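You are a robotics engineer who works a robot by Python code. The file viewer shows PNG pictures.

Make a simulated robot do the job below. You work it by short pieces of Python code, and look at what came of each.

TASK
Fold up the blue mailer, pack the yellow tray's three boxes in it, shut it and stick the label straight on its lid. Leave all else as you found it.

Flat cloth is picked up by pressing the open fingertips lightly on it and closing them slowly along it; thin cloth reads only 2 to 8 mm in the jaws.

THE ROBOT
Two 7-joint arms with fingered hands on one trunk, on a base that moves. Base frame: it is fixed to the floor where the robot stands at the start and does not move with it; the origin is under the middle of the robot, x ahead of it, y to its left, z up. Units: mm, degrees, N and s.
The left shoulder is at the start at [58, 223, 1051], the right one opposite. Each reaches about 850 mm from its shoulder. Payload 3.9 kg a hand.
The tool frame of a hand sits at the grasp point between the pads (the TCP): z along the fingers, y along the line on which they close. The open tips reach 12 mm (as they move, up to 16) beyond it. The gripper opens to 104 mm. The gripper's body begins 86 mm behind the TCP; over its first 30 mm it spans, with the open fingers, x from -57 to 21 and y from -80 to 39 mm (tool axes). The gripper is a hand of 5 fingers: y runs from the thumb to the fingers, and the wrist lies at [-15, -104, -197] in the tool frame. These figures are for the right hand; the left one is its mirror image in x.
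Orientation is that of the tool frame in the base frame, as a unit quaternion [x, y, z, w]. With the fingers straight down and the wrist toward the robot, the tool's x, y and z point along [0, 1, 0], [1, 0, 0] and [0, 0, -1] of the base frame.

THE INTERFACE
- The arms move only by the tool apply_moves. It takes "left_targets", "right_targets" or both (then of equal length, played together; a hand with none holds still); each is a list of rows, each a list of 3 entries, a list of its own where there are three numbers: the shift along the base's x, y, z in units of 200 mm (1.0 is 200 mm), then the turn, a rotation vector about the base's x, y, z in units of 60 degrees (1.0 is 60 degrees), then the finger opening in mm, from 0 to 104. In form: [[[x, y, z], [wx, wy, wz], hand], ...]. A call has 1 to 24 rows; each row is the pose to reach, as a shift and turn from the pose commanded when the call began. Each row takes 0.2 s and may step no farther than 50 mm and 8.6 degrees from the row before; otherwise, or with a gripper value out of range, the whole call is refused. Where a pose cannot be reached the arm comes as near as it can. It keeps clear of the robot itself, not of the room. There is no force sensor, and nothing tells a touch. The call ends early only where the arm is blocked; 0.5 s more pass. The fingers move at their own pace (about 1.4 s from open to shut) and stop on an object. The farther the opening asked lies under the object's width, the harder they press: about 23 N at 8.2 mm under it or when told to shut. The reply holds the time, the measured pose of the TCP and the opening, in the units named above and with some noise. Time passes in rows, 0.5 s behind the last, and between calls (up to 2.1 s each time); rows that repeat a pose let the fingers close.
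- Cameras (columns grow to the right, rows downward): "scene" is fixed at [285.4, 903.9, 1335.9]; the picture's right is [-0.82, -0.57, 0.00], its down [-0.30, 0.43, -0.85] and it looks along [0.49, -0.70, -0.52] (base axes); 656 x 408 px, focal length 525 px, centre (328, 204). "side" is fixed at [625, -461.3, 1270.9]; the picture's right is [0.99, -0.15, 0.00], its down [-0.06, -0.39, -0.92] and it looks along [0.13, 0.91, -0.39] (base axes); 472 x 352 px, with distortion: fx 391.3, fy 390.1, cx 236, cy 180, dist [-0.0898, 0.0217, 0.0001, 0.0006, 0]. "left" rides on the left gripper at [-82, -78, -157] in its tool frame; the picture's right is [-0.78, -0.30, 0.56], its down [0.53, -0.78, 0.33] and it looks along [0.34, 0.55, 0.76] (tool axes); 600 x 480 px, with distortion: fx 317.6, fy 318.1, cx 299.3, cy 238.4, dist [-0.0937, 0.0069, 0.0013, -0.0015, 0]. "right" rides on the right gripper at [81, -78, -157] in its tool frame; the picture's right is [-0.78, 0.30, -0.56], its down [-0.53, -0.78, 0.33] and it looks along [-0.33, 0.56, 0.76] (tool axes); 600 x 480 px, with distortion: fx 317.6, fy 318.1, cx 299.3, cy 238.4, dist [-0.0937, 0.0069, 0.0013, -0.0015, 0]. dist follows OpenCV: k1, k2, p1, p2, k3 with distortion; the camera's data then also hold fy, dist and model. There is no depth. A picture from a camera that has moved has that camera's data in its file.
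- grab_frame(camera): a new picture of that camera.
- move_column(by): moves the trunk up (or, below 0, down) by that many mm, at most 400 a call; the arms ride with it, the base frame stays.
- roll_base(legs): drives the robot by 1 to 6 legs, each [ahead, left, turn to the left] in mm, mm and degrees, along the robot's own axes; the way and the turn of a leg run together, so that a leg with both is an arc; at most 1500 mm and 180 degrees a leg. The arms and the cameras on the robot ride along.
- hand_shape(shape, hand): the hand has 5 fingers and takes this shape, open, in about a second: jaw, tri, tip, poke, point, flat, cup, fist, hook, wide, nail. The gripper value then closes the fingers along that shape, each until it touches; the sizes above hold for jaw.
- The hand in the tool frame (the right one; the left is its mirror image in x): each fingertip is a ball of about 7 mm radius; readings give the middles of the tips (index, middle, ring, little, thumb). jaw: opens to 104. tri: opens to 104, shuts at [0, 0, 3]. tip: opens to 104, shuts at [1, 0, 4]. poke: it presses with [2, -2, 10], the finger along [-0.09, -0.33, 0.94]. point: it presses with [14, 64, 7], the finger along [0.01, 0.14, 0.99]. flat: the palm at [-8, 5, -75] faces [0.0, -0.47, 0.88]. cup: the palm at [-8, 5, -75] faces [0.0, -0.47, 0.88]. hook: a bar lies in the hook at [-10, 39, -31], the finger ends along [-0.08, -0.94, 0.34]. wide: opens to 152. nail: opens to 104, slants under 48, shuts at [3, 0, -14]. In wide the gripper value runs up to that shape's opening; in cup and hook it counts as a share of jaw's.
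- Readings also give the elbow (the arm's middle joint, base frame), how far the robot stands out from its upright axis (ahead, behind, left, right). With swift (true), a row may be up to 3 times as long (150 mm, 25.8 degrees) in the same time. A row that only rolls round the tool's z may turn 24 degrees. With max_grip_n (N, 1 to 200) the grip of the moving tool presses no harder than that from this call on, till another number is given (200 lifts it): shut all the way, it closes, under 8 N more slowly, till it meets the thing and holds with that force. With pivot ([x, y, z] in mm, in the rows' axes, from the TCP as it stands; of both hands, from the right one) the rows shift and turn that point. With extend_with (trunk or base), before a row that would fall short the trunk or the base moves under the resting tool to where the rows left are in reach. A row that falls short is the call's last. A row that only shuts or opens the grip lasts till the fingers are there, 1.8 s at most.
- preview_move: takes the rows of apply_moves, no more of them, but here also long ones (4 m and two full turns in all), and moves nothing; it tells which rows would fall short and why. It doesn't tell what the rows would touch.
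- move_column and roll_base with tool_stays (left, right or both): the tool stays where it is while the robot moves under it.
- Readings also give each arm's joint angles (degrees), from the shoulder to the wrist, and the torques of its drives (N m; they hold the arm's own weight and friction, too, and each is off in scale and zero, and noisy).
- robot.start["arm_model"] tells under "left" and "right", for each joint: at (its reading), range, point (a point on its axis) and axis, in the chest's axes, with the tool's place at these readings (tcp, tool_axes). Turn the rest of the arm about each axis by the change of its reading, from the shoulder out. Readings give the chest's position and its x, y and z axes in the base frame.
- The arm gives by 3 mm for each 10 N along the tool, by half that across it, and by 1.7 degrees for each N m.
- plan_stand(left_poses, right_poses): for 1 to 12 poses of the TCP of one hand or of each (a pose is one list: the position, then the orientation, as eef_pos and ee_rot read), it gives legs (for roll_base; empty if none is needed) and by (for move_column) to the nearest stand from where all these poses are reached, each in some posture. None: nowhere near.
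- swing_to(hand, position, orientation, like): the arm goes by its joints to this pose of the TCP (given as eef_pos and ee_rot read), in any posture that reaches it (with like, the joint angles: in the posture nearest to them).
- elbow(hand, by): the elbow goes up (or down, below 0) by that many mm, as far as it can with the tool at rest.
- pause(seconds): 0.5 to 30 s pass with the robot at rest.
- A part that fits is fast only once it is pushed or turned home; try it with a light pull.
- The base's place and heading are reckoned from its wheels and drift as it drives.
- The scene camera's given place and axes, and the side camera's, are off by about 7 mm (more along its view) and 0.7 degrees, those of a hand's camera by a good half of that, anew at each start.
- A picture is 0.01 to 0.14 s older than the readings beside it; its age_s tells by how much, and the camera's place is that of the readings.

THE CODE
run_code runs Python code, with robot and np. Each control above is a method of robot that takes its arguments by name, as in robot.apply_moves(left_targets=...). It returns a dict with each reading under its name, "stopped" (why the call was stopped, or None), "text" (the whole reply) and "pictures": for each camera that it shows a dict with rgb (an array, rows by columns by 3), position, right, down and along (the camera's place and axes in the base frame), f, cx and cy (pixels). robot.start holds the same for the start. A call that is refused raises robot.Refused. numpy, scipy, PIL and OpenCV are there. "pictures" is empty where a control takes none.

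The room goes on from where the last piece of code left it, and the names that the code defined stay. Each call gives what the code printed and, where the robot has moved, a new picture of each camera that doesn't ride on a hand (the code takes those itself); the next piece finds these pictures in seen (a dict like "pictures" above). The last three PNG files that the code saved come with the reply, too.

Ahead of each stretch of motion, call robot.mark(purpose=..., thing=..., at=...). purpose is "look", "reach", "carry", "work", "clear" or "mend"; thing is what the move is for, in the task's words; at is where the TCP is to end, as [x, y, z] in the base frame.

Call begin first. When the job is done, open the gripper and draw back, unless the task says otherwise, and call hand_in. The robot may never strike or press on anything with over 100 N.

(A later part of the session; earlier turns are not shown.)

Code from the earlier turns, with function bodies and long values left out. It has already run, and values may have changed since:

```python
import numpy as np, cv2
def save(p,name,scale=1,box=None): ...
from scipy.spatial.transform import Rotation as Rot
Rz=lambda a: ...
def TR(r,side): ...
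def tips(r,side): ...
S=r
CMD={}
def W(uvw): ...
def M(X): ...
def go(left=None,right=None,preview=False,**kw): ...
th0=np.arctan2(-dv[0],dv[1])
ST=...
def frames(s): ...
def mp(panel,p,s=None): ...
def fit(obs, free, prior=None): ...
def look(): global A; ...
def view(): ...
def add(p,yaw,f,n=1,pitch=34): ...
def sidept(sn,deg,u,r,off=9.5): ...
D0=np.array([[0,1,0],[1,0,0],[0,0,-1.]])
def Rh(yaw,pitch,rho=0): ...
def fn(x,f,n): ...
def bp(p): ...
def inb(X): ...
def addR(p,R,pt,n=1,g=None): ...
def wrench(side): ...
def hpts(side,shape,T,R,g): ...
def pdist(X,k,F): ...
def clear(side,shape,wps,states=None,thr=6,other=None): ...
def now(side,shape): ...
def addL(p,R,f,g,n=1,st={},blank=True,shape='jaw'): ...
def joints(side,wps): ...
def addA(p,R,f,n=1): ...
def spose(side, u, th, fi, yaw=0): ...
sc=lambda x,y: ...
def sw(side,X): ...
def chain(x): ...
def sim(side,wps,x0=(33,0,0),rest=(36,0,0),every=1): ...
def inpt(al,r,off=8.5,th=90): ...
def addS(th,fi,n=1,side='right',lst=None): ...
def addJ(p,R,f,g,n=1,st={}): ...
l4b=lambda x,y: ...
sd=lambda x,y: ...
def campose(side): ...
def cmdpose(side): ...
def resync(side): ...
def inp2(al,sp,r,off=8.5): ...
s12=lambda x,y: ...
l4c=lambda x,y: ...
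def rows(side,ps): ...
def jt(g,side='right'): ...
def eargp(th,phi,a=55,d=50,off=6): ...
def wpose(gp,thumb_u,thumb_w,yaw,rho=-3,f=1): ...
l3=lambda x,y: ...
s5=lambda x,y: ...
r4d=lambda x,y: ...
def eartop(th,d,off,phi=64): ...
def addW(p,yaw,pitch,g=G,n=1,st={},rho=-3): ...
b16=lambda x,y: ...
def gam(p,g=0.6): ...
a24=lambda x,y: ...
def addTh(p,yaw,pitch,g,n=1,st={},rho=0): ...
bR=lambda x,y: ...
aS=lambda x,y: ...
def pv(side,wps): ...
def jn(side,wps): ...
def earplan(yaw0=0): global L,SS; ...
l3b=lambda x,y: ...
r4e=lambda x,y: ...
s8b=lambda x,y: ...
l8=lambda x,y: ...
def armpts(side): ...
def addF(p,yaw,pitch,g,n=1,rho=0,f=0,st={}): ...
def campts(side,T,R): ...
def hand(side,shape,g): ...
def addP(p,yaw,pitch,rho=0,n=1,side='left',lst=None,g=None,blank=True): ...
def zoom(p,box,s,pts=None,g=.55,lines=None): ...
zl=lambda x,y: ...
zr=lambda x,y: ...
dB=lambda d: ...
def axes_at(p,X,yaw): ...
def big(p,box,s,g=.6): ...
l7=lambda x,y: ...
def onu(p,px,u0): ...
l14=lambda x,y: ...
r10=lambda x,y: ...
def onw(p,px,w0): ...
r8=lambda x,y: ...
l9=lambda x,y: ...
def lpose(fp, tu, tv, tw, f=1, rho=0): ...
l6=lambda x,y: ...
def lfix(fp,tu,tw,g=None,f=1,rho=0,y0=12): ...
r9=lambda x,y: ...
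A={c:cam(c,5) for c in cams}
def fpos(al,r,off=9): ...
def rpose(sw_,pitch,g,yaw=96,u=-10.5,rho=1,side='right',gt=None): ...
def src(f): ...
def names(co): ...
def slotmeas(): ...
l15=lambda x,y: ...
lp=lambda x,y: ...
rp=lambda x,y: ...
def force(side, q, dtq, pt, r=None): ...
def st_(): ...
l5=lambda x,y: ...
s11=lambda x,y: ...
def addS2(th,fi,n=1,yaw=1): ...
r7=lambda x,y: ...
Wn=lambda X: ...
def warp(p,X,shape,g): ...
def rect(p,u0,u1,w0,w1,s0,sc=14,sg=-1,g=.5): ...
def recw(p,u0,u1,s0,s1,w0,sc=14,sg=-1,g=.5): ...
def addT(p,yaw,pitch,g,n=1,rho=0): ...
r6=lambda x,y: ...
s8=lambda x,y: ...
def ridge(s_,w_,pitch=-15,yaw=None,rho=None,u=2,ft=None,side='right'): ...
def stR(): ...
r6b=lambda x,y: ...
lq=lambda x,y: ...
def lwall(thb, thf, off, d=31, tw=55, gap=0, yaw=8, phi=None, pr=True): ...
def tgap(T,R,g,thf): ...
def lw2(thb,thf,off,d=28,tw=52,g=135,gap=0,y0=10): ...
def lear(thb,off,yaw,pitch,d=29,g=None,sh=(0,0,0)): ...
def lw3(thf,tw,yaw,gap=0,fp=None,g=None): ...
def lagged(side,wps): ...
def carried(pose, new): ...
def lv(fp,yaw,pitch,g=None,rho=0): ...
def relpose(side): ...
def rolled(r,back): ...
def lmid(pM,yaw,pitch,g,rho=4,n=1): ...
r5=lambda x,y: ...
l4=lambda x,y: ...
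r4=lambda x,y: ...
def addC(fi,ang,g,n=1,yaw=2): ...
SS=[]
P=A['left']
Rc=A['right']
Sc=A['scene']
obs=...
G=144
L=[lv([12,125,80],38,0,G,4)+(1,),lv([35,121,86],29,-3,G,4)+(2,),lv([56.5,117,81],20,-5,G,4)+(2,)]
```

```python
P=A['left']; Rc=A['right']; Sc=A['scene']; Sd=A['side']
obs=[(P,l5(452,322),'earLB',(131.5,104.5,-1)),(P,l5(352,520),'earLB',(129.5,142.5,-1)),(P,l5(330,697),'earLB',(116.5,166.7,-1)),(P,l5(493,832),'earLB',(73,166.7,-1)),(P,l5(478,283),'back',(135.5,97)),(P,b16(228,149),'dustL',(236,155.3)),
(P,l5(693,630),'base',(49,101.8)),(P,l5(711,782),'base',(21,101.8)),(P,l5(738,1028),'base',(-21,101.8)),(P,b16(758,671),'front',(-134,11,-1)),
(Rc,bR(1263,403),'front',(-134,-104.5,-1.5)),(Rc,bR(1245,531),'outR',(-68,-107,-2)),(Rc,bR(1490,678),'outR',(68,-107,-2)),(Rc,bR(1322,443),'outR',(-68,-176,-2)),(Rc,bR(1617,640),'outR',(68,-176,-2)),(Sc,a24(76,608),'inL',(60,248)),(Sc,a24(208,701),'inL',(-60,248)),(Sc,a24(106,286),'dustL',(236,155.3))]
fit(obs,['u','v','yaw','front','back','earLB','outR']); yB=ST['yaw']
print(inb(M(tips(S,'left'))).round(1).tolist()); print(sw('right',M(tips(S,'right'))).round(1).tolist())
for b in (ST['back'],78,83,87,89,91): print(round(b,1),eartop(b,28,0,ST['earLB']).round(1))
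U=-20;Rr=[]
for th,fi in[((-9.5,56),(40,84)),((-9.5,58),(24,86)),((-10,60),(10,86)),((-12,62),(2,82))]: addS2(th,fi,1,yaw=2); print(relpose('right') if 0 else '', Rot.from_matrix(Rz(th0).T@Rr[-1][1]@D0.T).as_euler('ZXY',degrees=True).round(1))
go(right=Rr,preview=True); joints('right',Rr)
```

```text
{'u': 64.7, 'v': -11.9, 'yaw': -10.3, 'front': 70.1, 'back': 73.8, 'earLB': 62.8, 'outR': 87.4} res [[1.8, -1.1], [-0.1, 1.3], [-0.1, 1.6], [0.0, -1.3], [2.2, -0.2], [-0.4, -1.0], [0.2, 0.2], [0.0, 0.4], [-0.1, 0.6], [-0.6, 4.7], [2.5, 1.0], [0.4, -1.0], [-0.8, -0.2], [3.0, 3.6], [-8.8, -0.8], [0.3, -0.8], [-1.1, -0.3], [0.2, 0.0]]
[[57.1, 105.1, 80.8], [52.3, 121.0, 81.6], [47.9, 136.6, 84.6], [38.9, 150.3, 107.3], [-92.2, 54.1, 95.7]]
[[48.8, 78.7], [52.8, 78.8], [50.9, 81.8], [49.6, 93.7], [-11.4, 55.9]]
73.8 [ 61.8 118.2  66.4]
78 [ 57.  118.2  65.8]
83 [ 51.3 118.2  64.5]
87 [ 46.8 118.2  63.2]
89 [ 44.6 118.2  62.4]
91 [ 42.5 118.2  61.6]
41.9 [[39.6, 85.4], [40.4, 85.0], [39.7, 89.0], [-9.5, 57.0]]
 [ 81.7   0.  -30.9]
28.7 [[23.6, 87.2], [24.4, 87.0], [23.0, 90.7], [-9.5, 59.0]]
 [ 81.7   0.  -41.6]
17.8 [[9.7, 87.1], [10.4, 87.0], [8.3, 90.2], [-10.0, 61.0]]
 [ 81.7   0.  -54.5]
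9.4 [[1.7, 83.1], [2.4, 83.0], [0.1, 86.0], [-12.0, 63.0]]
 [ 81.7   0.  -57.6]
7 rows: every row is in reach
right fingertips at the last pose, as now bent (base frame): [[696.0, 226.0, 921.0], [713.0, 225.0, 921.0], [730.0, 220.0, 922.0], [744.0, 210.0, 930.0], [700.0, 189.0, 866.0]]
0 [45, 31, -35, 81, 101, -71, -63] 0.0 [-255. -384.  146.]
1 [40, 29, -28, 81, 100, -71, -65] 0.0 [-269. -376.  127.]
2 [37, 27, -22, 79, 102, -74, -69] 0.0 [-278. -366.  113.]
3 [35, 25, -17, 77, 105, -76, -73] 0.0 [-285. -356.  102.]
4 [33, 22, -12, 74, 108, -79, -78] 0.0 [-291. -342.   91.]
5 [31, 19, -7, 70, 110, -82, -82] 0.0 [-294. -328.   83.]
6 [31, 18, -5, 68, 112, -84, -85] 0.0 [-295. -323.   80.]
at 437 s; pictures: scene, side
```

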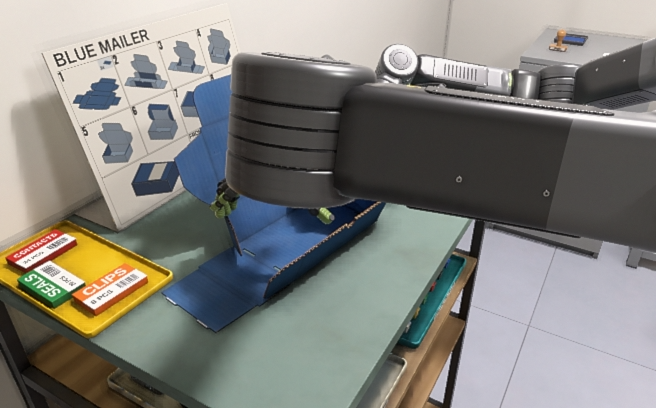

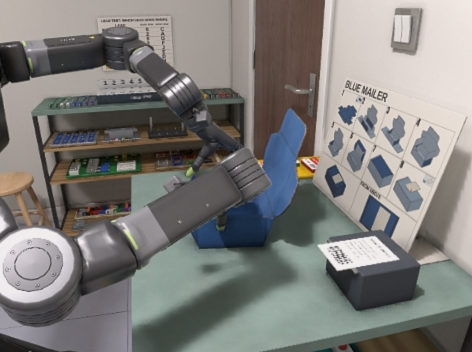

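```python
def pts(side,T,R,g):
    X,r_,n_=hpts(side,'jaw',T,R,g); return X,r_,n_
def gaph(a,b):
    D=np.linalg.norm(a[0][:,None]-b[0],axis=2)-a[1][:,None]-b[1]; i,j=np.unravel_index(D.argmin(),D.shape); return round(D.min(),1),str(a[2][i]),str(b[2][j])
s40=dict(ST,outR=41,spR=54,inR=54,front=88,back=88,earRF=84,earRB=84); F40=frames(s40)
for G_,d_,yw,rho in((144,41.5,38,4),(148,48,34,4),(148,48,34,9)):
    lp=pts('left',*lv([d_,118,64],yw,2.5,G_,rho))
    for s_,p_,g_,u_,yr in((113,-2,40,-3,90),(100,5,25,-3,90),(92,8,20,-3,90),(85,5,15,-3,90),(95,5,25,10,100)):
        rp=pts('right',*rpose([s_,8],p_,g_,yaw=yr,u=u_,rho=0)); print('   ',gaph(lp,rp),{k:round(float((pdist(rp[0],k,F40)-rp[1]).min()),1) for k in('inR','front','back','lid','dustR')})
```

```text
[[46.8, 110.8, 64.0], [36.2, 125.2, 64.0], [27.2, 136.7, 68.0], [-81.9, 20.1, 58.1]] gap88 -2.4
g 40 f [113   8] tips [[113.0, 9.2], [113.0, 8.8], [114.1, 12.8], [58.1, 12.1]]
    (np.float64(-8.3), 'cam', 'wrist') {'inR': 31.3, 'front': 48.1, 'back': 22.1, 'lid': 17.5, 'dustR': 21.5}
g 25 f [100   8] tips [[100.0, 9.1], [100.0, 8.9], [100.7, 13.0], [60.1, 6.6]]
    (np.float64(16.4), 'cam', 'wrist') {'inR': 14.9, 'front': 48.1, 'back': 22.1, 'lid': 17.5, 'dustR': 19.6}
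g 20 f [92  8] tips [[92.0, 9.1], [92.0, 8.9], [92.4, 13.0], [57.2, 5.2]]
    (np.float64(29.9), 'cam', 'wrist') {'inR': 4.2, 'front': 48.1, 'back': 22.1, 'lid': 17.4, 'dustR': 18.9}
g 15 f [85  8] tips [[85.0, 9.1], [85.0, 8.9], [85.7, 13.0], [55.0, 7.5]]
    (np.float64(24.1), 'cam', 'wrist') {'inR': 5.7, 'front': 48.1, 'back': 22.1, 'lid': 17.5, 'dustR': 20.7}
g 25 f [95  8] tips [[93.5, 9.1], [96.5, 8.9], [99.9, 13.0], [55.2, 6.6]]
    (np.float64(38.0), 'cam', 'wrist') {'inR': 8.4, 'front': 58.3, 'back': 10.4, 'lid': 0.5, 'dustR': -14.2}
[[52.8, 110.4, 64.1], [43.2, 125.6, 63.9], [35.1, 137.5, 67.9], [-85.2, 26.8, 57.9]] gap88 -0.1
g 40 f [113   8] tips [[113.0, 9.2], [113.0, 8.8], [114.1, 12.8], [58.1, 12.1]]
    (np.float64(-0.2), 'cam', 'wrist') {'inR': 31.3, 'front': 48.1, 'back': 22.1, 'lid': 17.5, 'dustR': 21.5}
g 25 f [100   8] tips [[100.0, 9.1], [100.0, 8.9], [100.7, 13.0], [60.1, 6.6]]
    (np.float64(23.2), 'cam', 'wrist') {'inR': 14.9, 'front': 48.1, 'back': 22.1, 'lid': 17.5, 'dustR': 19.6}
g 20 f [92  8] tips [[92.0, 9.1], [92.0, 8.9], [92.4, 13.0], [57.2, 5.2]]
    (np.float64(36.1), 'cam', 'wrist') {'inR': 4.2, 'front': 48.1, 'back': 22.1, 'lid': 17.4, 'dustR': 18.9}
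g 15 f [85  8] tips [[85.0, 9.1], [85.0, 8.9], [85.7, 13.0], [55.0, 7.5]]
    (np.float64(30.7), 'cam', 'wrist') {'inR': 5.7, 'front': 48.1, 'back': 22.1, 'lid': 17.5, 'dustR': 20.7}
g 25 f [95  8] tips [[93.5, 9.1], [96.5, 8.9], [99.9, 13.0], [55.2, 6.6]]
    (np.float64(45.6), 'cam', 'wrist') {'inR': 8.4, 'front': 58.3, 'back': 10.4, 'lid': 0.5, 'dustR': -14.2}
[[52.8, 110.5, 63.3], [43.2, 125.5, 64.7], [35.3, 137.2, 69.9], [-85.5, 27.3, 57.8]] gap88 -0.4
g 40 f [113   8] tips [[113.0, 9.2], [113.0, 8.8], [114.1, 12.8], [58.1, 12.1]]
    (np.float64(-13.0), 'cam', 'wrist') {'inR': 31.3, 'front': 48.1, 'back': 22.1, 'lid': 17.5, 'dustR': 21.5}
g 25 f [100   8] tips [[100.0, 9.1], [100.0, 8.9], [100.7, 13.0], [60.1, 6.6]]
    (np.float64(8.8), 'cam', 'wrist') {'inR': 14.9, 'front': 48.1, 'back': 22.1, 'lid': 17.5, 'dustR': 19.6}
g 20 f [92  8] tips [[92.0, 9.1], [92.0, 8.9], [92.4, 13.0], [57.2, 5.2]]
    (np.float64(21.5), 'cam', 'wrist') {'inR': 4.2, 'front': 48.1, 'back': 22.1, 'lid': 17.4, 'dustR': 18.9}
g 15 f [85  8] tips [[85.0, 9.1], [85.0, 8.9], [85.7, 13.0], [55.0, 7.5]]
    (np.float64(16.2), 'cam', 'wrist') {'inR': 5.7, 'front': 48.1, 'back': 22.1, 'lid': 17.5, 'dustR': 20.7}
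g 25 f [95  8] tips [[93.5, 9.1], [96.5, 8.9], [99.9, 13.0], [55.2, 6.6]]
    (np.float64(32.0), 'cam', 'wrist') {'inR': 8.4, 'front': 58.3, 'back': 10.4, 'lid': 0.5, 'dustR': -14.2}
at 437 s; pictures: none, as the robot has not moved
```

```python
for b in (ST['back'],78,83,87,89): print(round(b,1),eartop(b,25,0,ST['earLB']).round(1))
G=148; L=[];SS=[]
for fp,yaw,p,b,n in[([65,117.3,79],18,-4,73.8,1),([65.5,117,71.5],17,-4,73.8,1),([62,117,67],17,-4,76,1),([56,117,64.3],17,-3.5,81,1),([50,117,61.5],16.5,-1.5,86,1),([44,116.8,58],16,2.5,90,2)]:
    L.append(lv(fp,yaw,p,G,3)+(n,)); SS.append(dict(back=b,end=1)); print('gap front',round(tgap(*L[-1][:3],ST['front']),1))
tq_l0=np.array(S['left_joint torques'])
robot.mark(purpose='work',thing='blue mailer: stand the back wall upright',at=[float(x) for x in W(L[-1][0])])
go(left=L); ST.update(back=88); look(); save(A['left'],'l.png',5,(200,100,440,320))
print(inb(M(tips(S,'left'))).round(1).tolist()); print(sw('right',M(tips(S,'right'))).round(1).tolist())
print('left F',force('left',S['left_joint angles'],np.array(S['left_joint torques'])-tq_l0,[2,78,-5]))
```

```text
73.8 [ 64.4 116.8  65.8]
78 [ 59.6 116.8  65.4]
83 [ 54.  116.8  64.4]
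87 [ 49.5 116.8  63.2]
89 [ 47.3 116.8  62.6]
[[67.6, 108.7, 79.2], [62.4, 125.9, 78.8], [58.2, 139.8, 82.5], [-87.5, 65.5, 91.2]] gap88 21.0
gap front 20.7
[[67.9, 108.4, 71.7], [63.1, 125.6, 71.3], [59.1, 139.6, 75.0], [-87.9, 67.9, 83.7]] gap88 15.3
gap front 13.3
[[64.4, 108.4, 67.2], [59.6, 125.6, 66.8], [55.6, 139.6, 70.5], [-91.4, 67.9, 79.2]] gap88 15.1
gap front 8.5
[[58.4, 108.4, 64.5], [53.6, 125.6, 64.1], [49.5, 139.6, 67.8], [-97.5, 67.9, 75.1]] gap88 18.0
gap front 5.7
[[52.3, 108.4, 61.7], [47.7, 125.6, 61.3], [43.7, 139.6, 65.0], [-104.3, 69.4, 66.7]] gap88 19.8
gap front 4.8
[[46.2, 108.1, 58.2], [41.8, 125.5, 57.8], [37.7, 139.4, 61.5], [-110.8, 71.2, 51.9]] gap88 19.4
gap front 3.9
left tcp [51.08 85.14 48.91] err [ 0.32 -0.51  5.6 ] 1.5deg g 149.2 q [  93.   26. -111.  100.   44.  -71.   95.] tq [12.97, 0.73, 3.23, 0.14, 0.67, 0.01, -0.19]
   tips [[133.6, 85.9, 68.2], [129.2, 104.3, 65.6], [128.3, 119.3, 70.4], [119.7, 136.7, 92.5], [-30.4, 76.8, 56.1]]
right tcp [ 24.88 -94.58  69.41] err [ 0.73 -0.36 -0.13] 0.1deg g 49.6 q [ 52.  34. -45.  80. 104. -69. -63.] tq [14.97, 3.59, 4.42, 4.63, 0.56, 0.28, 0.07]
   tips [[21.1, -64.2, 76.1], [37.9, -63.2, 77.4], [54.2, -72.5, 78.9], [67.7, -76.6, 89.9], [23.3, -125.3, 54.4]]
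  >> left joints allow a turn about the tool's z of: [50.0, -140.0]
[[50.3, 108.5, 68.2], [42.8, 125.8, 65.6], [39.2, 140.5, 70.4], [27.6, 156.1, 92.5], [-109.4, 70.4, 56.1]]
[[47.8, 77.1], [51.7, 78.4], [45.5, 79.9], [43.9, 90.9], [-12.0, 55.4]]
left F (array([ 1.9, -2. ,  8.1]), array([-0.5,  0.7, -0.2,  1. , -0.5,  0.1,  0.1]))
at 439 s; pictures: scene, side, a.png, b.png, l.png
```

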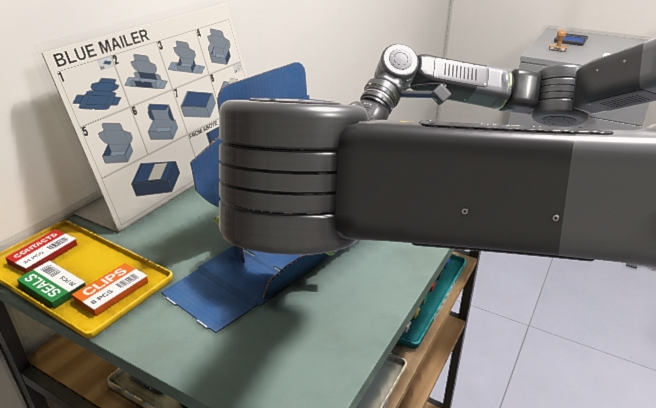

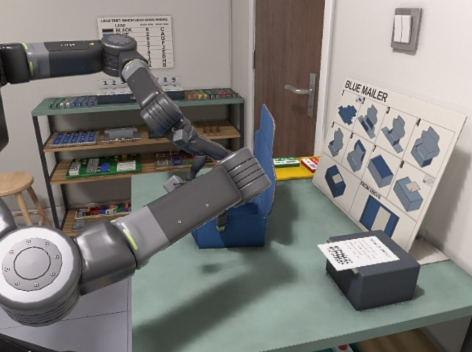

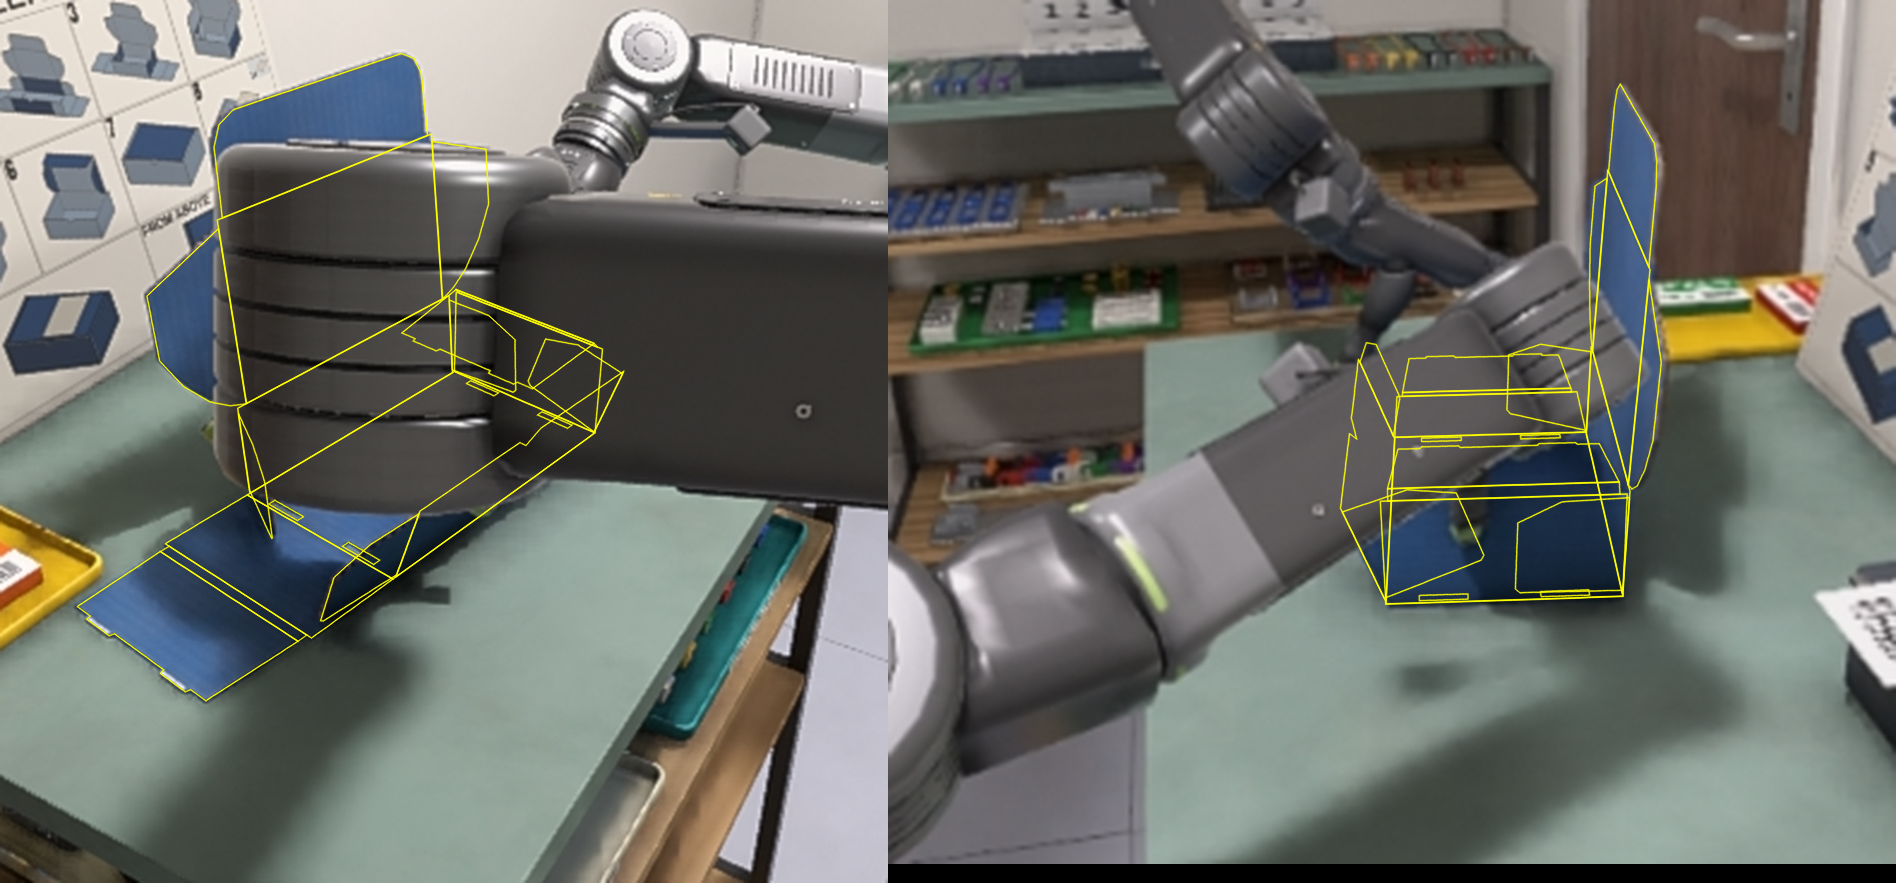

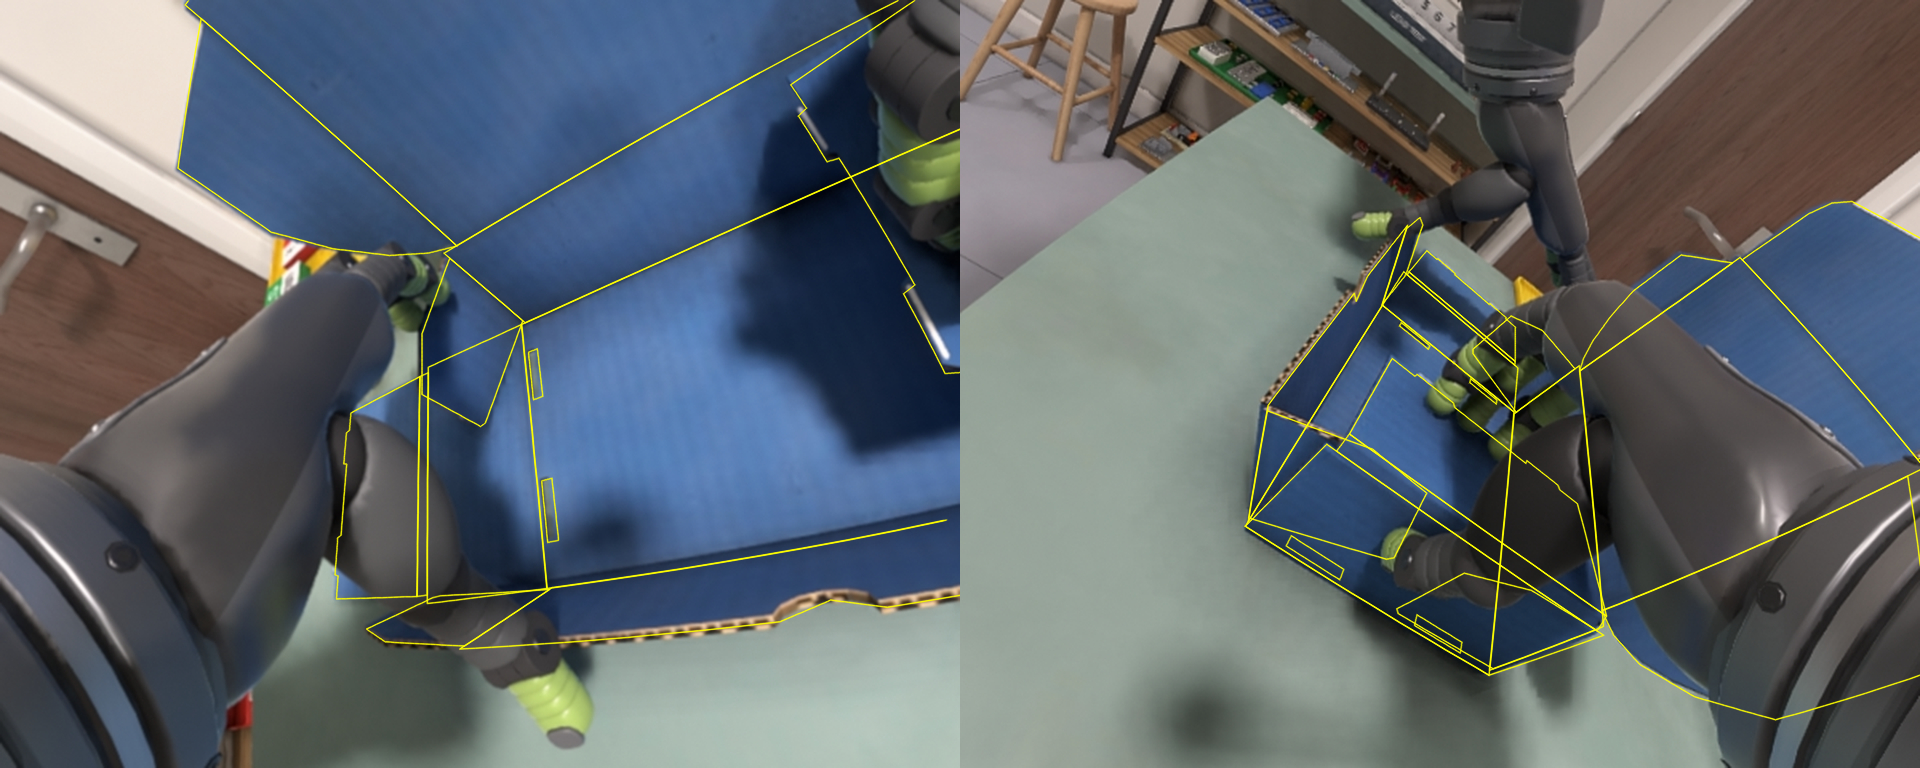

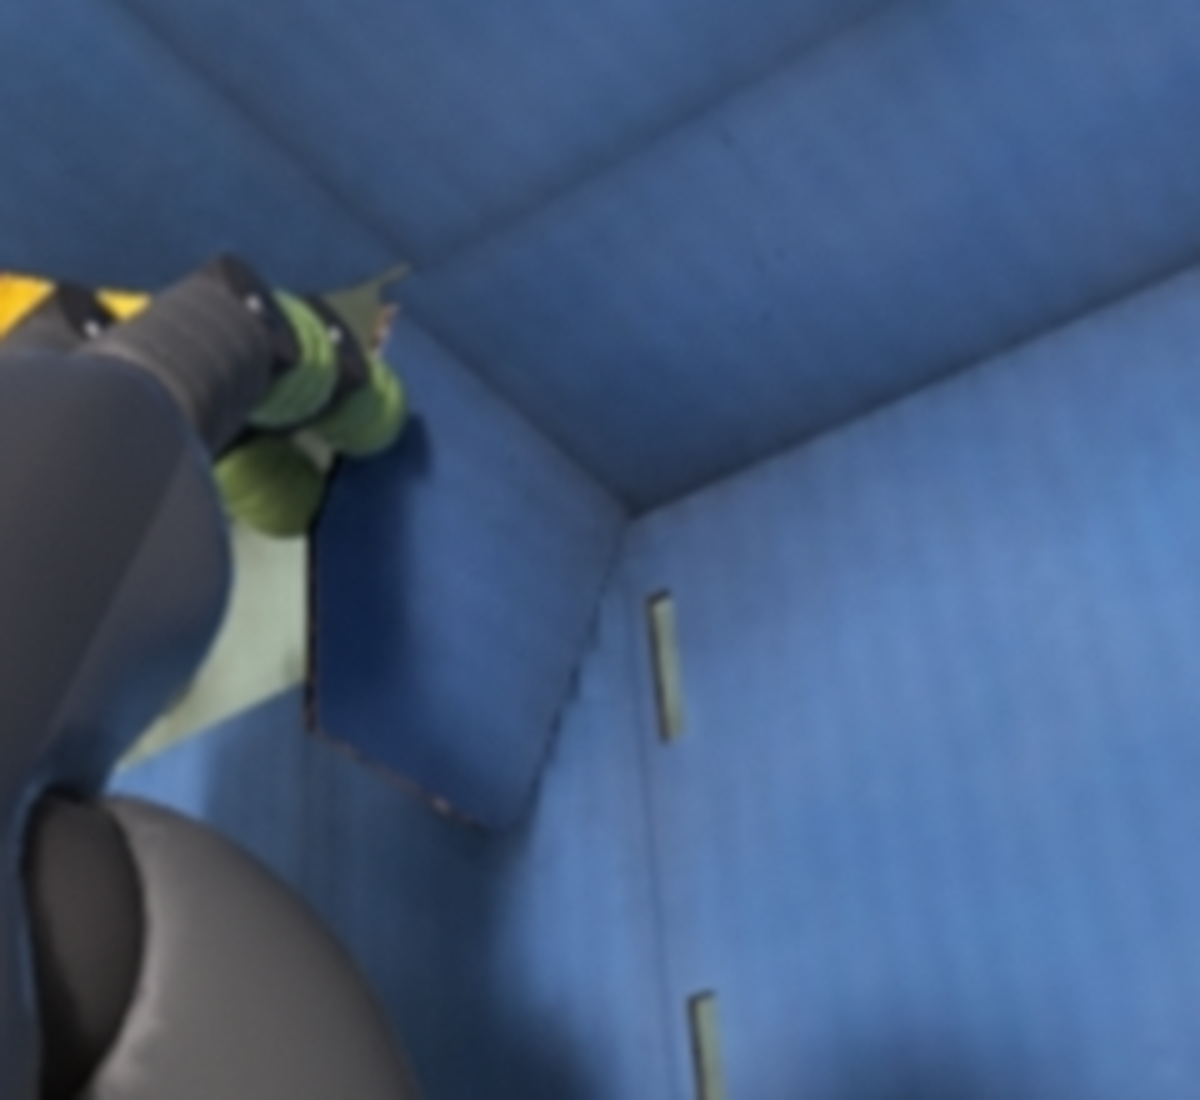

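```python
U=-16;Rr=[];SS=[]
addS2((-27,62),(40,98),1,yaw=2); SS.append(dict(outR=74,spR=50,inR=54,end=1))
addS2((-30,90),(39,121),2,yaw=1); SS.append(dict(outR=50,spR=54,inR=54,end=1))
s42=dict(outR=42,spR=54,inR=54)
Rr[-1]=Rr[-1][:2]+(Rr[0][2],2)
for a_ in ((([72,122],12,48),2,-10),(([101,100],3,24),2,-5),(([100,45],2,22),2,-4),(([99,11],1.5,22),1,-4),(([96,-3],1,22),2,-4)):
    Rr.append(rpose(*a_[0],yaw=90,u=a_[2],rho=0)+(a_[1],)); SS.append(s42)
clear('right','jaw',Rr,SS,thr=14,other=armpts('left')); go(right=Rr,preview=True)
rp=pts('right',*Rr[-2][:3])
for rho in (3,0): print(gaph(pts('left',*lv([46,117,66],36,2.5,148,rho)),rp))
```

```text
61.1 [[39.5, 99.5], [40.4, 99.0], [39.8, 103.0], [-27.0, 63.0]]
60.6 [[38.6, 122.5], [39.2, 122.0], [38.7, 126.0], [-30.0, 91.0]]
g 48 f [ 72 122] tips [[72.0, 123.2], [72.0, 122.8], [72.2, 126.9], [10.1, 111.1]]
g 24 f [101 100] tips [[101.0, 101.1], [101.0, 100.9], [101.8, 104.9], [62.0, 100.1]]
g 22 f [100  45] tips [[100.0, 46.1], [100.0, 45.9], [100.9, 49.9], [63.0, 45.8]]
g 22 f [99 11] tips [[99.0, 12.1], [99.0, 11.9], [99.9, 15.9], [62.0, 12.1]]
g 22 f [96 -3] tips [[96.0, -1.9], [96.0, -2.1], [96.9, 1.9], [59.0, -1.5]]
0 wp 0 {'outR': (-6.8, 't2'), 'spR': (-4.5, 't2'), 'inR': (2.2, 't2')}
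1 wp 0 {'outR': (-0.6, 't2'), 'spR': (0.2, 't2'), 'inR': (7.5, 't2')}
2 wp 1 {'spR': (13.5, 't2'), 'inR': (0.3, 't2')}
3 wp 1 {'inR': (13.9, 't2')}
4 wp 2 {'inR': (11.2, 't2')}
5 wp 2 {'inR': (10.8, 't2')}
6 wp 3 {}
7 wp 3 {}
8 wp 4 {}
9 wp 4 {}
10 wp 5 {'base': (3.6, 't2'), 'table': (5.6, 't2')}
11 wp 6 {'base': (-3.2, 't2'), 'table': (-1.2, 't2')}
12 wp 6 {'base': (-7.8, 'm2'), 'table': (-7.5, 't2')}
13 rows: every row is in reach
right fingertips at the last pose, as now bent (base frame): [[720.0, 319.0, 819.0], [737.0, 320.0, 819.0], [753.0, 311.0, 823.0], [767.0, 312.0, 835.0], [719.0, 254.0, 820.0]]
[[51.0, 109.6, 66.2], [41.0, 124.4, 65.8], [32.3, 136.1, 69.5], [-83.9, 21.2, 59.9]] gap88 0.0
(np.float64(9.2), 'cam', 'wrist')
[[51.0, 109.6, 66.7], [41.0, 124.4, 65.3], [32.3, 136.2, 68.3], [-83.7, 20.9, 60.0]] gap88 0.2
(np.float64(18.0), 'cam', 'wrist')
at 439 s; pictures: scene, side
```

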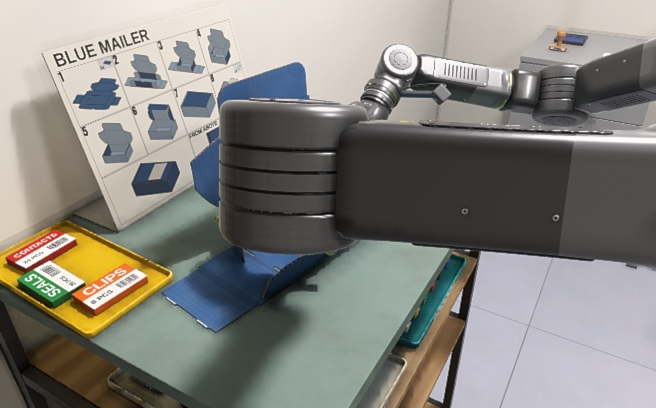

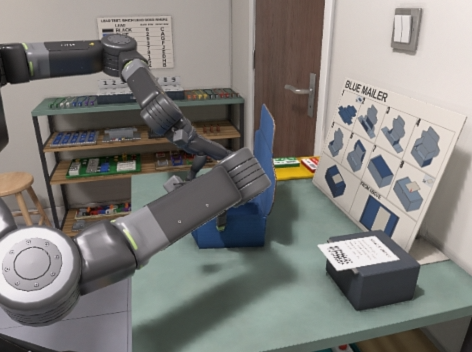

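```python
U=-19;Rr=[];SS=[]
for th,fi,o,n in[((-27,54),(44,95),74,1),((-47,45),(27,103),55,1),((-68,39),(8,106),42,1),((-73,64),(4,124),42,1),((-48,100),(30,136),42,2)]:
    addS2(th,fi,n,yaw=2); SS.append(dict(outR=o,spR=54,inR=54,end=1))
for a_ in ((([74,124],10,52),2,-10),(([101,100],3,26),2,-5),(([100,45],2,22),2,-4),(([99,11],1.5,22),1,-4),(([96,-3],1,22),2,-4)):
    Rr.append(rpose(*a_[0],yaw=90,u=a_[2],rho=0)+(a_[1],)); SS.append(s42)
clear('right','jaw',Rr,SS,thr=12,other=armpts('left'))
robot.mark(purpose='mend',thing='blue mailer floor (pin it)',at=[float(x) for x in W(Rr[-1][0])])
go(right=Rr); ST.update(s42,earRF=65,earRB=84); look(); save(A['left'],'l.png',5,(200,100,440,320))
print(inb(M(tips(S,'left'))).round(1).tolist()); print(sw('right',M(tips(S,'right'))).round(1).tolist())
```

```text
67.0 [[43.4, 96.6], [44.4, 96.0], [43.7, 99.9], [-27.0, 55.0]]
79.0 [[26.3, 104.6], [27.4, 104.0], [26.2, 107.7], [-47.0, 46.0]]
86.3 [[7.2, 107.6], [8.3, 107.0], [7.0, 110.6], [-68.0, 40.0]]
82.6 [[3.3, 125.6], [4.3, 125.0], [3.2, 128.7], [-73.0, 65.0]]
70.9 [[29.5, 137.6], [30.4, 137.0], [30.1, 141.0], [-48.0, 101.0]]
g 52 f [ 74 124] tips [[74.0, 125.2], [74.0, 124.8], [74.3, 128.9], [7.8, 114.6]]
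g 26 f [101 100] tips [[101.0, 101.1], [101.0, 100.9], [101.8, 104.9], [60.0, 100.0]]
g 22 f [100  45] tips [[100.0, 46.1], [100.0, 45.9], [100.9, 49.9], [63.0, 45.8]]
g 22 f [99 11] tips [[99.0, 12.1], [99.0, 11.9], [99.9, 15.9], [62.0, 12.1]]
g 22 f [96 -3] tips [[96.0, -1.9], [96.0, -2.1], [96.9, 1.9], [59.0, -1.5]]
0 wp 0 {'outR': (-5.6, 't2'), 'spR': (-2.9, 't2'), 'inR': (4.6, 't2')}
1 wp 0 {'outR': (1.6, 't2'), 'spR': (4.5, 't2'), 'inR': (11.8, 't2')}
2 wp 1 {'outR': (3.2, 't2'), 'spR': (3.7, 't2'), 'inR': (10.3, 't2')}
3 wp 2 {'outR': (8.8, 't2'), 'spR': (8.8, 't2'), 'inR': (10.6, 'i2')}
4 wp 3 {}
5 wp 4 {}
6 wp 4 {}
7 wp 5 {}
8 wp 5 {}
9 wp 6 {}
10 wp 6 {}
11 wp 7 {}
12 wp 7 {}
13 wp 8 {'base': (3.6, 't2'), 'table': (5.6, 't2')}
14 wp 9 {'base': (-3.2, 't2'), 'table': (-1.2, 't2')}
15 wp 9 {'base': (-7.8, 'm2'), 'table': (-7.5, 't2')}
left tcp [50.52 84.48 49.51] err [-0.24 -1.17  6.2 ] 1.6deg g 147.4 q [  93.   25. -111.  100.   44.  -71.   95.] tq [13.96, -0.11, 3.78, -0.07, 0.6, -0.04, -0.24]
   tips [[131.3, 86.2, 68.0], [127.9, 102.9, 66.1], [122.0, 117.8, 66.2], [112.8, 132.5, 85.7], [-29.8, 75.4, 55.0]]
right tcp [ 54.03 -37.76  11.81] err [ 0.89  1.59 11.23] 0.2deg g 23.5 q [ 61.  22. -61.  71.  83. -66. -44.] tq [7.42, 3.1, -0.7, 1.42, -0.86, -0.41, -0.05]
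   tips [[51.5, -18.6, 8.7], [68.1, -22.6, 7.5], [83.7, -23.8, 12.0], [99.4, -24.8, 24.0], [50.4, -52.9, 9.6]]
  >> right joints allow a turn about the tool's z of: [110.0, -50.0]
[[48.0, 108.4, 68.0], [41.7, 124.2, 66.1], [33.3, 137.8, 66.2], [21.6, 150.7, 85.7], [-108.6, 69.1, 55.0]]
[[98.0, 9.7], [97.0, 8.5], [98.7, 13.0], [100.5, 25.0], [64.1, 10.6]]
at 443 s; pictures: scene, side, a.png, b.png, l.png
```

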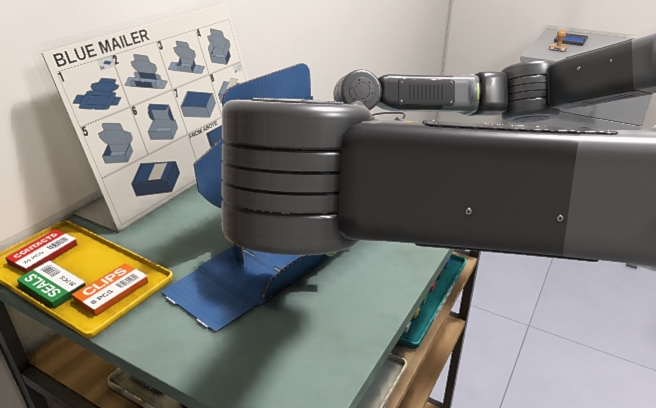

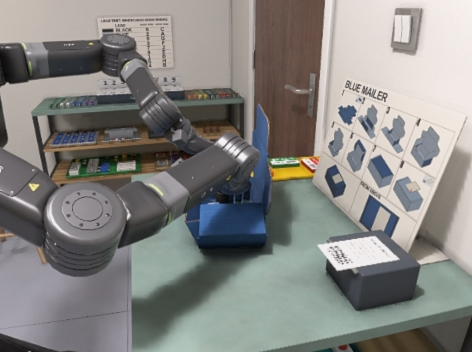

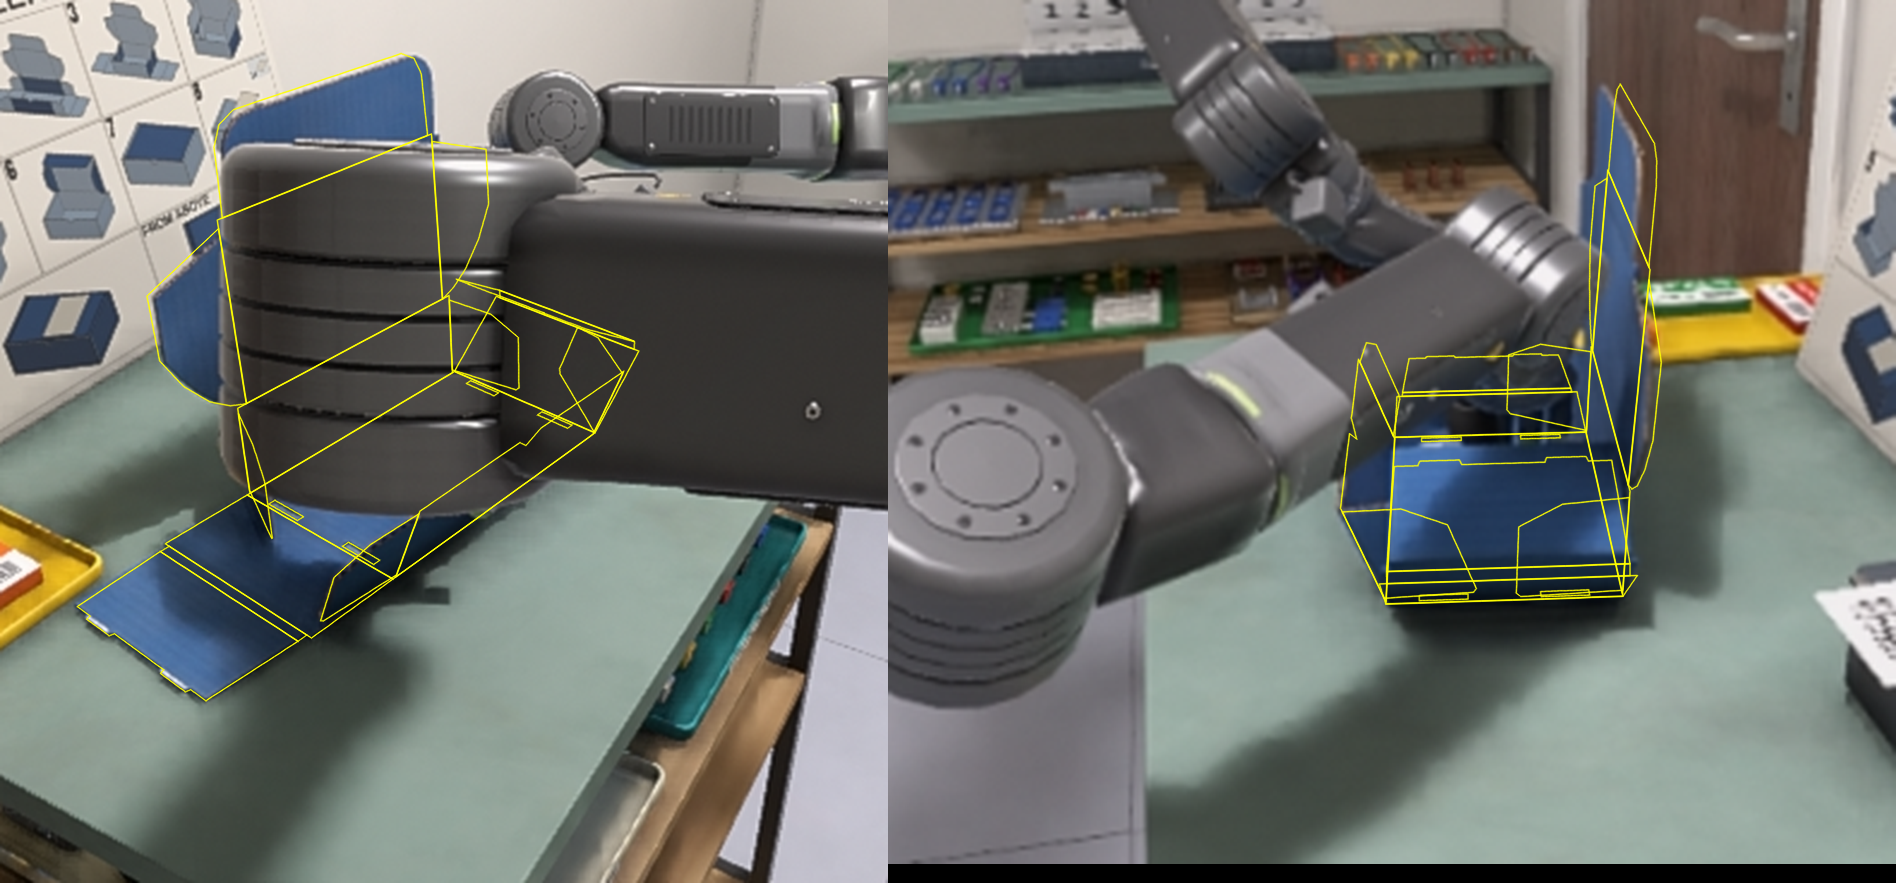

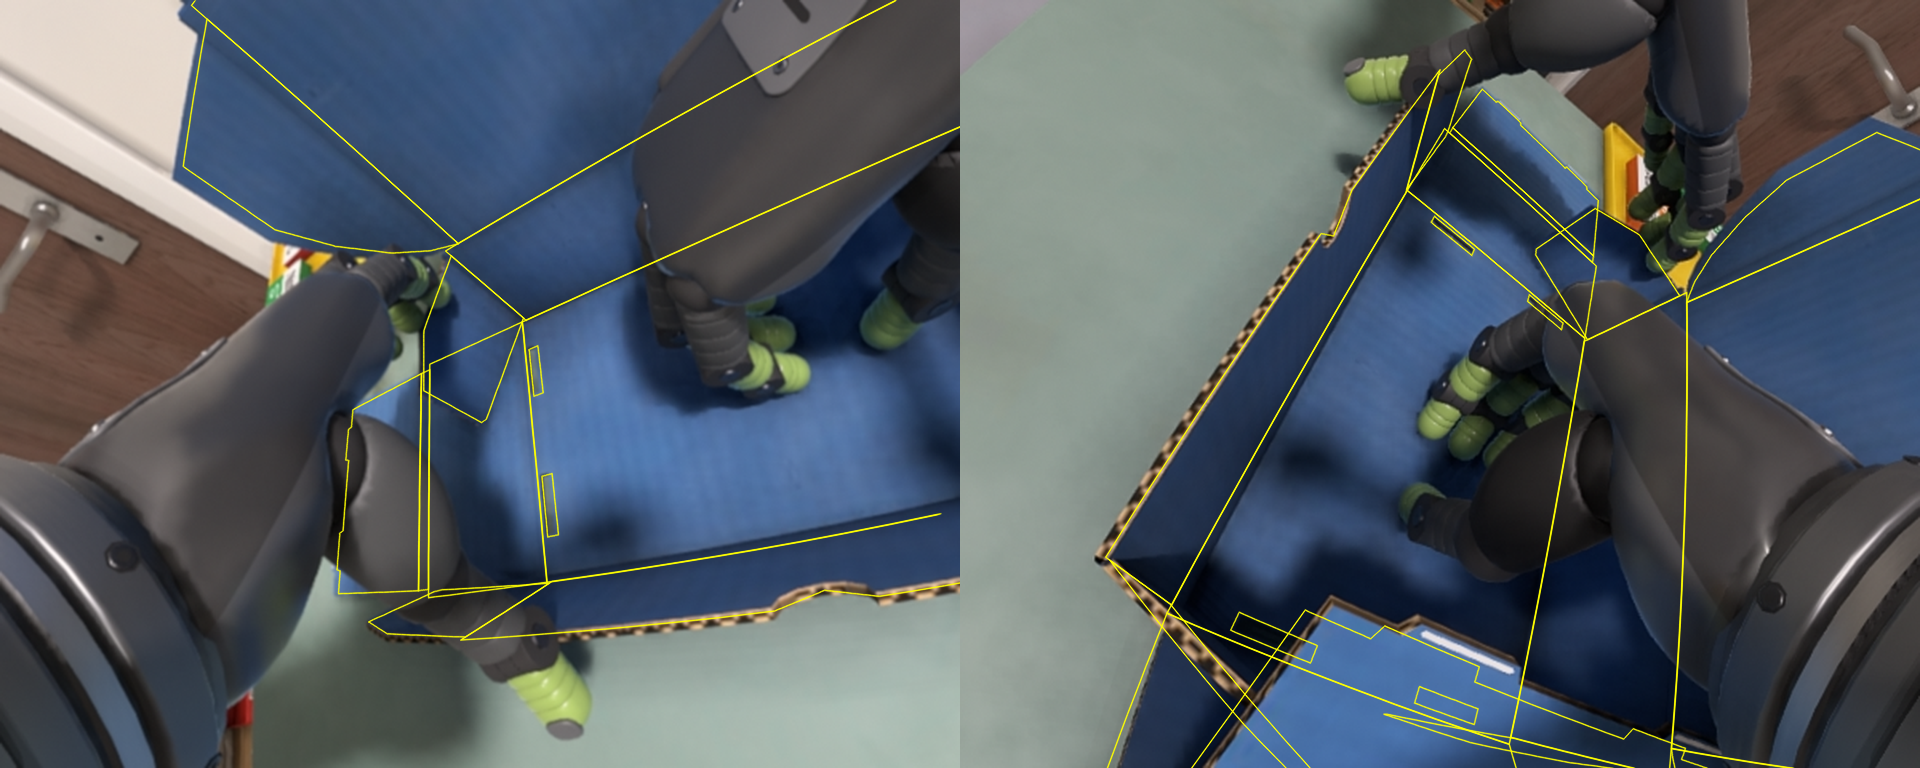

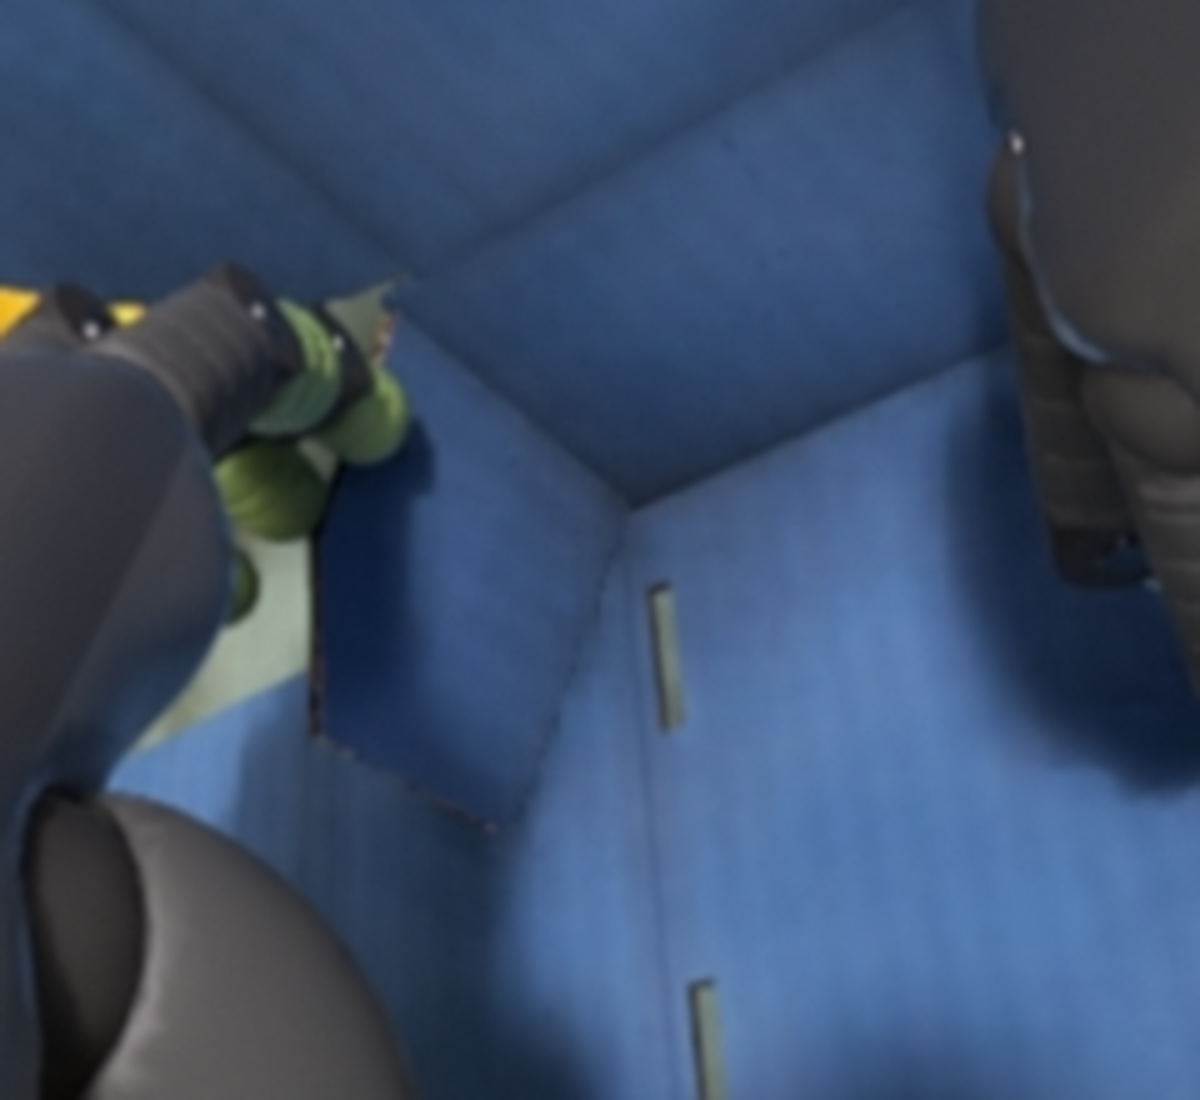

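```python
P=A['left']; Rc=A['right']; Sc=A['scene']; Sd=A['side']
obs=[(P,l5(390,313),'earLB',(131.5,104.5,-1)),(P,l5(313,733),'earLB',(116.5,166.7,-1)),(P,l5(495,832),'earLB',(73,166.7,-1)),(P,l5(412,275),'back',(135.5,97)),(P,b16(174,167),'dustL',(236,155.3)),
(P,l5(660,585),'base',(49,101.8)),(P,l5(673,728),'base',(21,101.8)),(P,l5(702,982),'base',(-21,101.8)),(P,b16(773,612),'front',(-134,11,-1)),
(Rc,bR(1100,558),'front',(-134,-104.5,-1.5)),(Rc,bR(1333,598),'inR',(-60,-248,0)),(Rc,bR(1240,693),'earRF',(-130,-135,-1)),(Sc,a24(76,607),'inL',(60,248)),(Sc,a24(206,700),'inL',(-60,248)),(Sc,a24(152,297),'dustL',(236,155.3))]
fit(obs,['u','v','yaw','front','back','earLB','outR','earRF']); yB=ST['yaw']
Tl,Rl=TR(S,'left'); ftl=np.array(S['left_fingertips']); midA=M(Tl+Rl@ftl[:2].mean(0)); midC=inb(M(CMD['left'][0]+CMD['left'][1]@jt(G,'left')[:2].mean(0)))[0]; print('mid actual',inb(midA).round(1),'cmd',midC.round(1),relpose('left'))
offT=inb(M(Tl+Rl@ftl[4]))[0]-inb(M(CMD['left'][0]+CMD['left'][1]@jt(G,'left')[4]))[0]; print('thumb offset',offT.round(1))
for yw,p,dv in((19,4.2,-.5),(25,3.4,-1.5),(30,2.2,-3),(34,1.2,-4),(36,1,-4),(38,1,-4)):
    T,R,g=lv(midC+[.5,dv,0],yw,p,G,1.5); print(yw,[round(float(tgap(T+dB(offT),R,G,f_)),1) for f_ in (ST['front'],76,82,86,88.5)])
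```

```text
{'u': 67.2, 'v': -10.9, 'yaw': -9.4, 'front': 68.8, 'back': 89.2, 'earLB': 62.4, 'outR': 44.0, 'earRF': 69.0} res [[0.5, -0.5], [0.4, -0.5], [0.0, -1.7], [1.2, -0.6], [1.8, 5.3], [-0.9, 0.4], [-0.0, 0.9], [-0.0, -0.1], [1.5, -0.3], [6.8, 1.4], [-0.4, -0.1], [-3.1, -2.6], [-0.4, 0.9], [0.3, 0.9], [-2.2, 0.7]]
mid actual [[ 44.4 114.2  67. ]] cmd [ 43.6 114.7  58. ] (array([-31.9,  92.6,  43.3]), (np.float64(15.1), np.float64(2.5), np.float64(3.0)))
thumb offset [ 2.2 -2.1  3.1]
[[46.7, 105.7, 58.4], [41.4, 122.8, 57.6], [36.5, 136.6, 60.9], [-107.9, 60.6, 47.2]] gap88 15.5
19 [-1.6, 4.1, 9.6, 13.5, 16.2]
[[47.6, 105.0, 58.4], [40.5, 121.5, 57.6], [34.3, 134.7, 60.9], [-101.6, 43.9, 49.4]] gap88 11.3
25 [-6.0, -0.3, 4.7, 8.8, 11.2]
[[48.3, 103.9, 58.4], [39.8, 119.6, 57.6], [32.5, 132.3, 60.9], [-95.1, 29.8, 52.8]] gap88 6.8
30 [-18.3, -4.7, 0.3, 4.2, 6.5]
[[48.9, 103.2, 58.5], [39.3, 118.3, 57.5], [31.1, 130.4, 60.9], [-89.0, 19.2, 55.6]] gap88 2.6
34 [-24.4, -10.5, -3.3, -0.2, 2.3]
[[49.1, 103.3, 58.5], [39.0, 118.1, 57.5], [30.4, 130.0, 60.9], [-85.7, 14.6, 56.2]] gap88 -0.0
36 [-27.3, -19.7, -6.5, -2.4, -0.3]
[[49.4, 103.5, 58.5], [38.8, 117.9, 57.5], [29.8, 129.5, 60.9], [-82.3, 10.1, 56.2]] gap88 -3.3
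38 [-30.1, -22.1, -16.6, -5.3, -2.9]
at 443 s; pictures: none, as the robot has not moved
```

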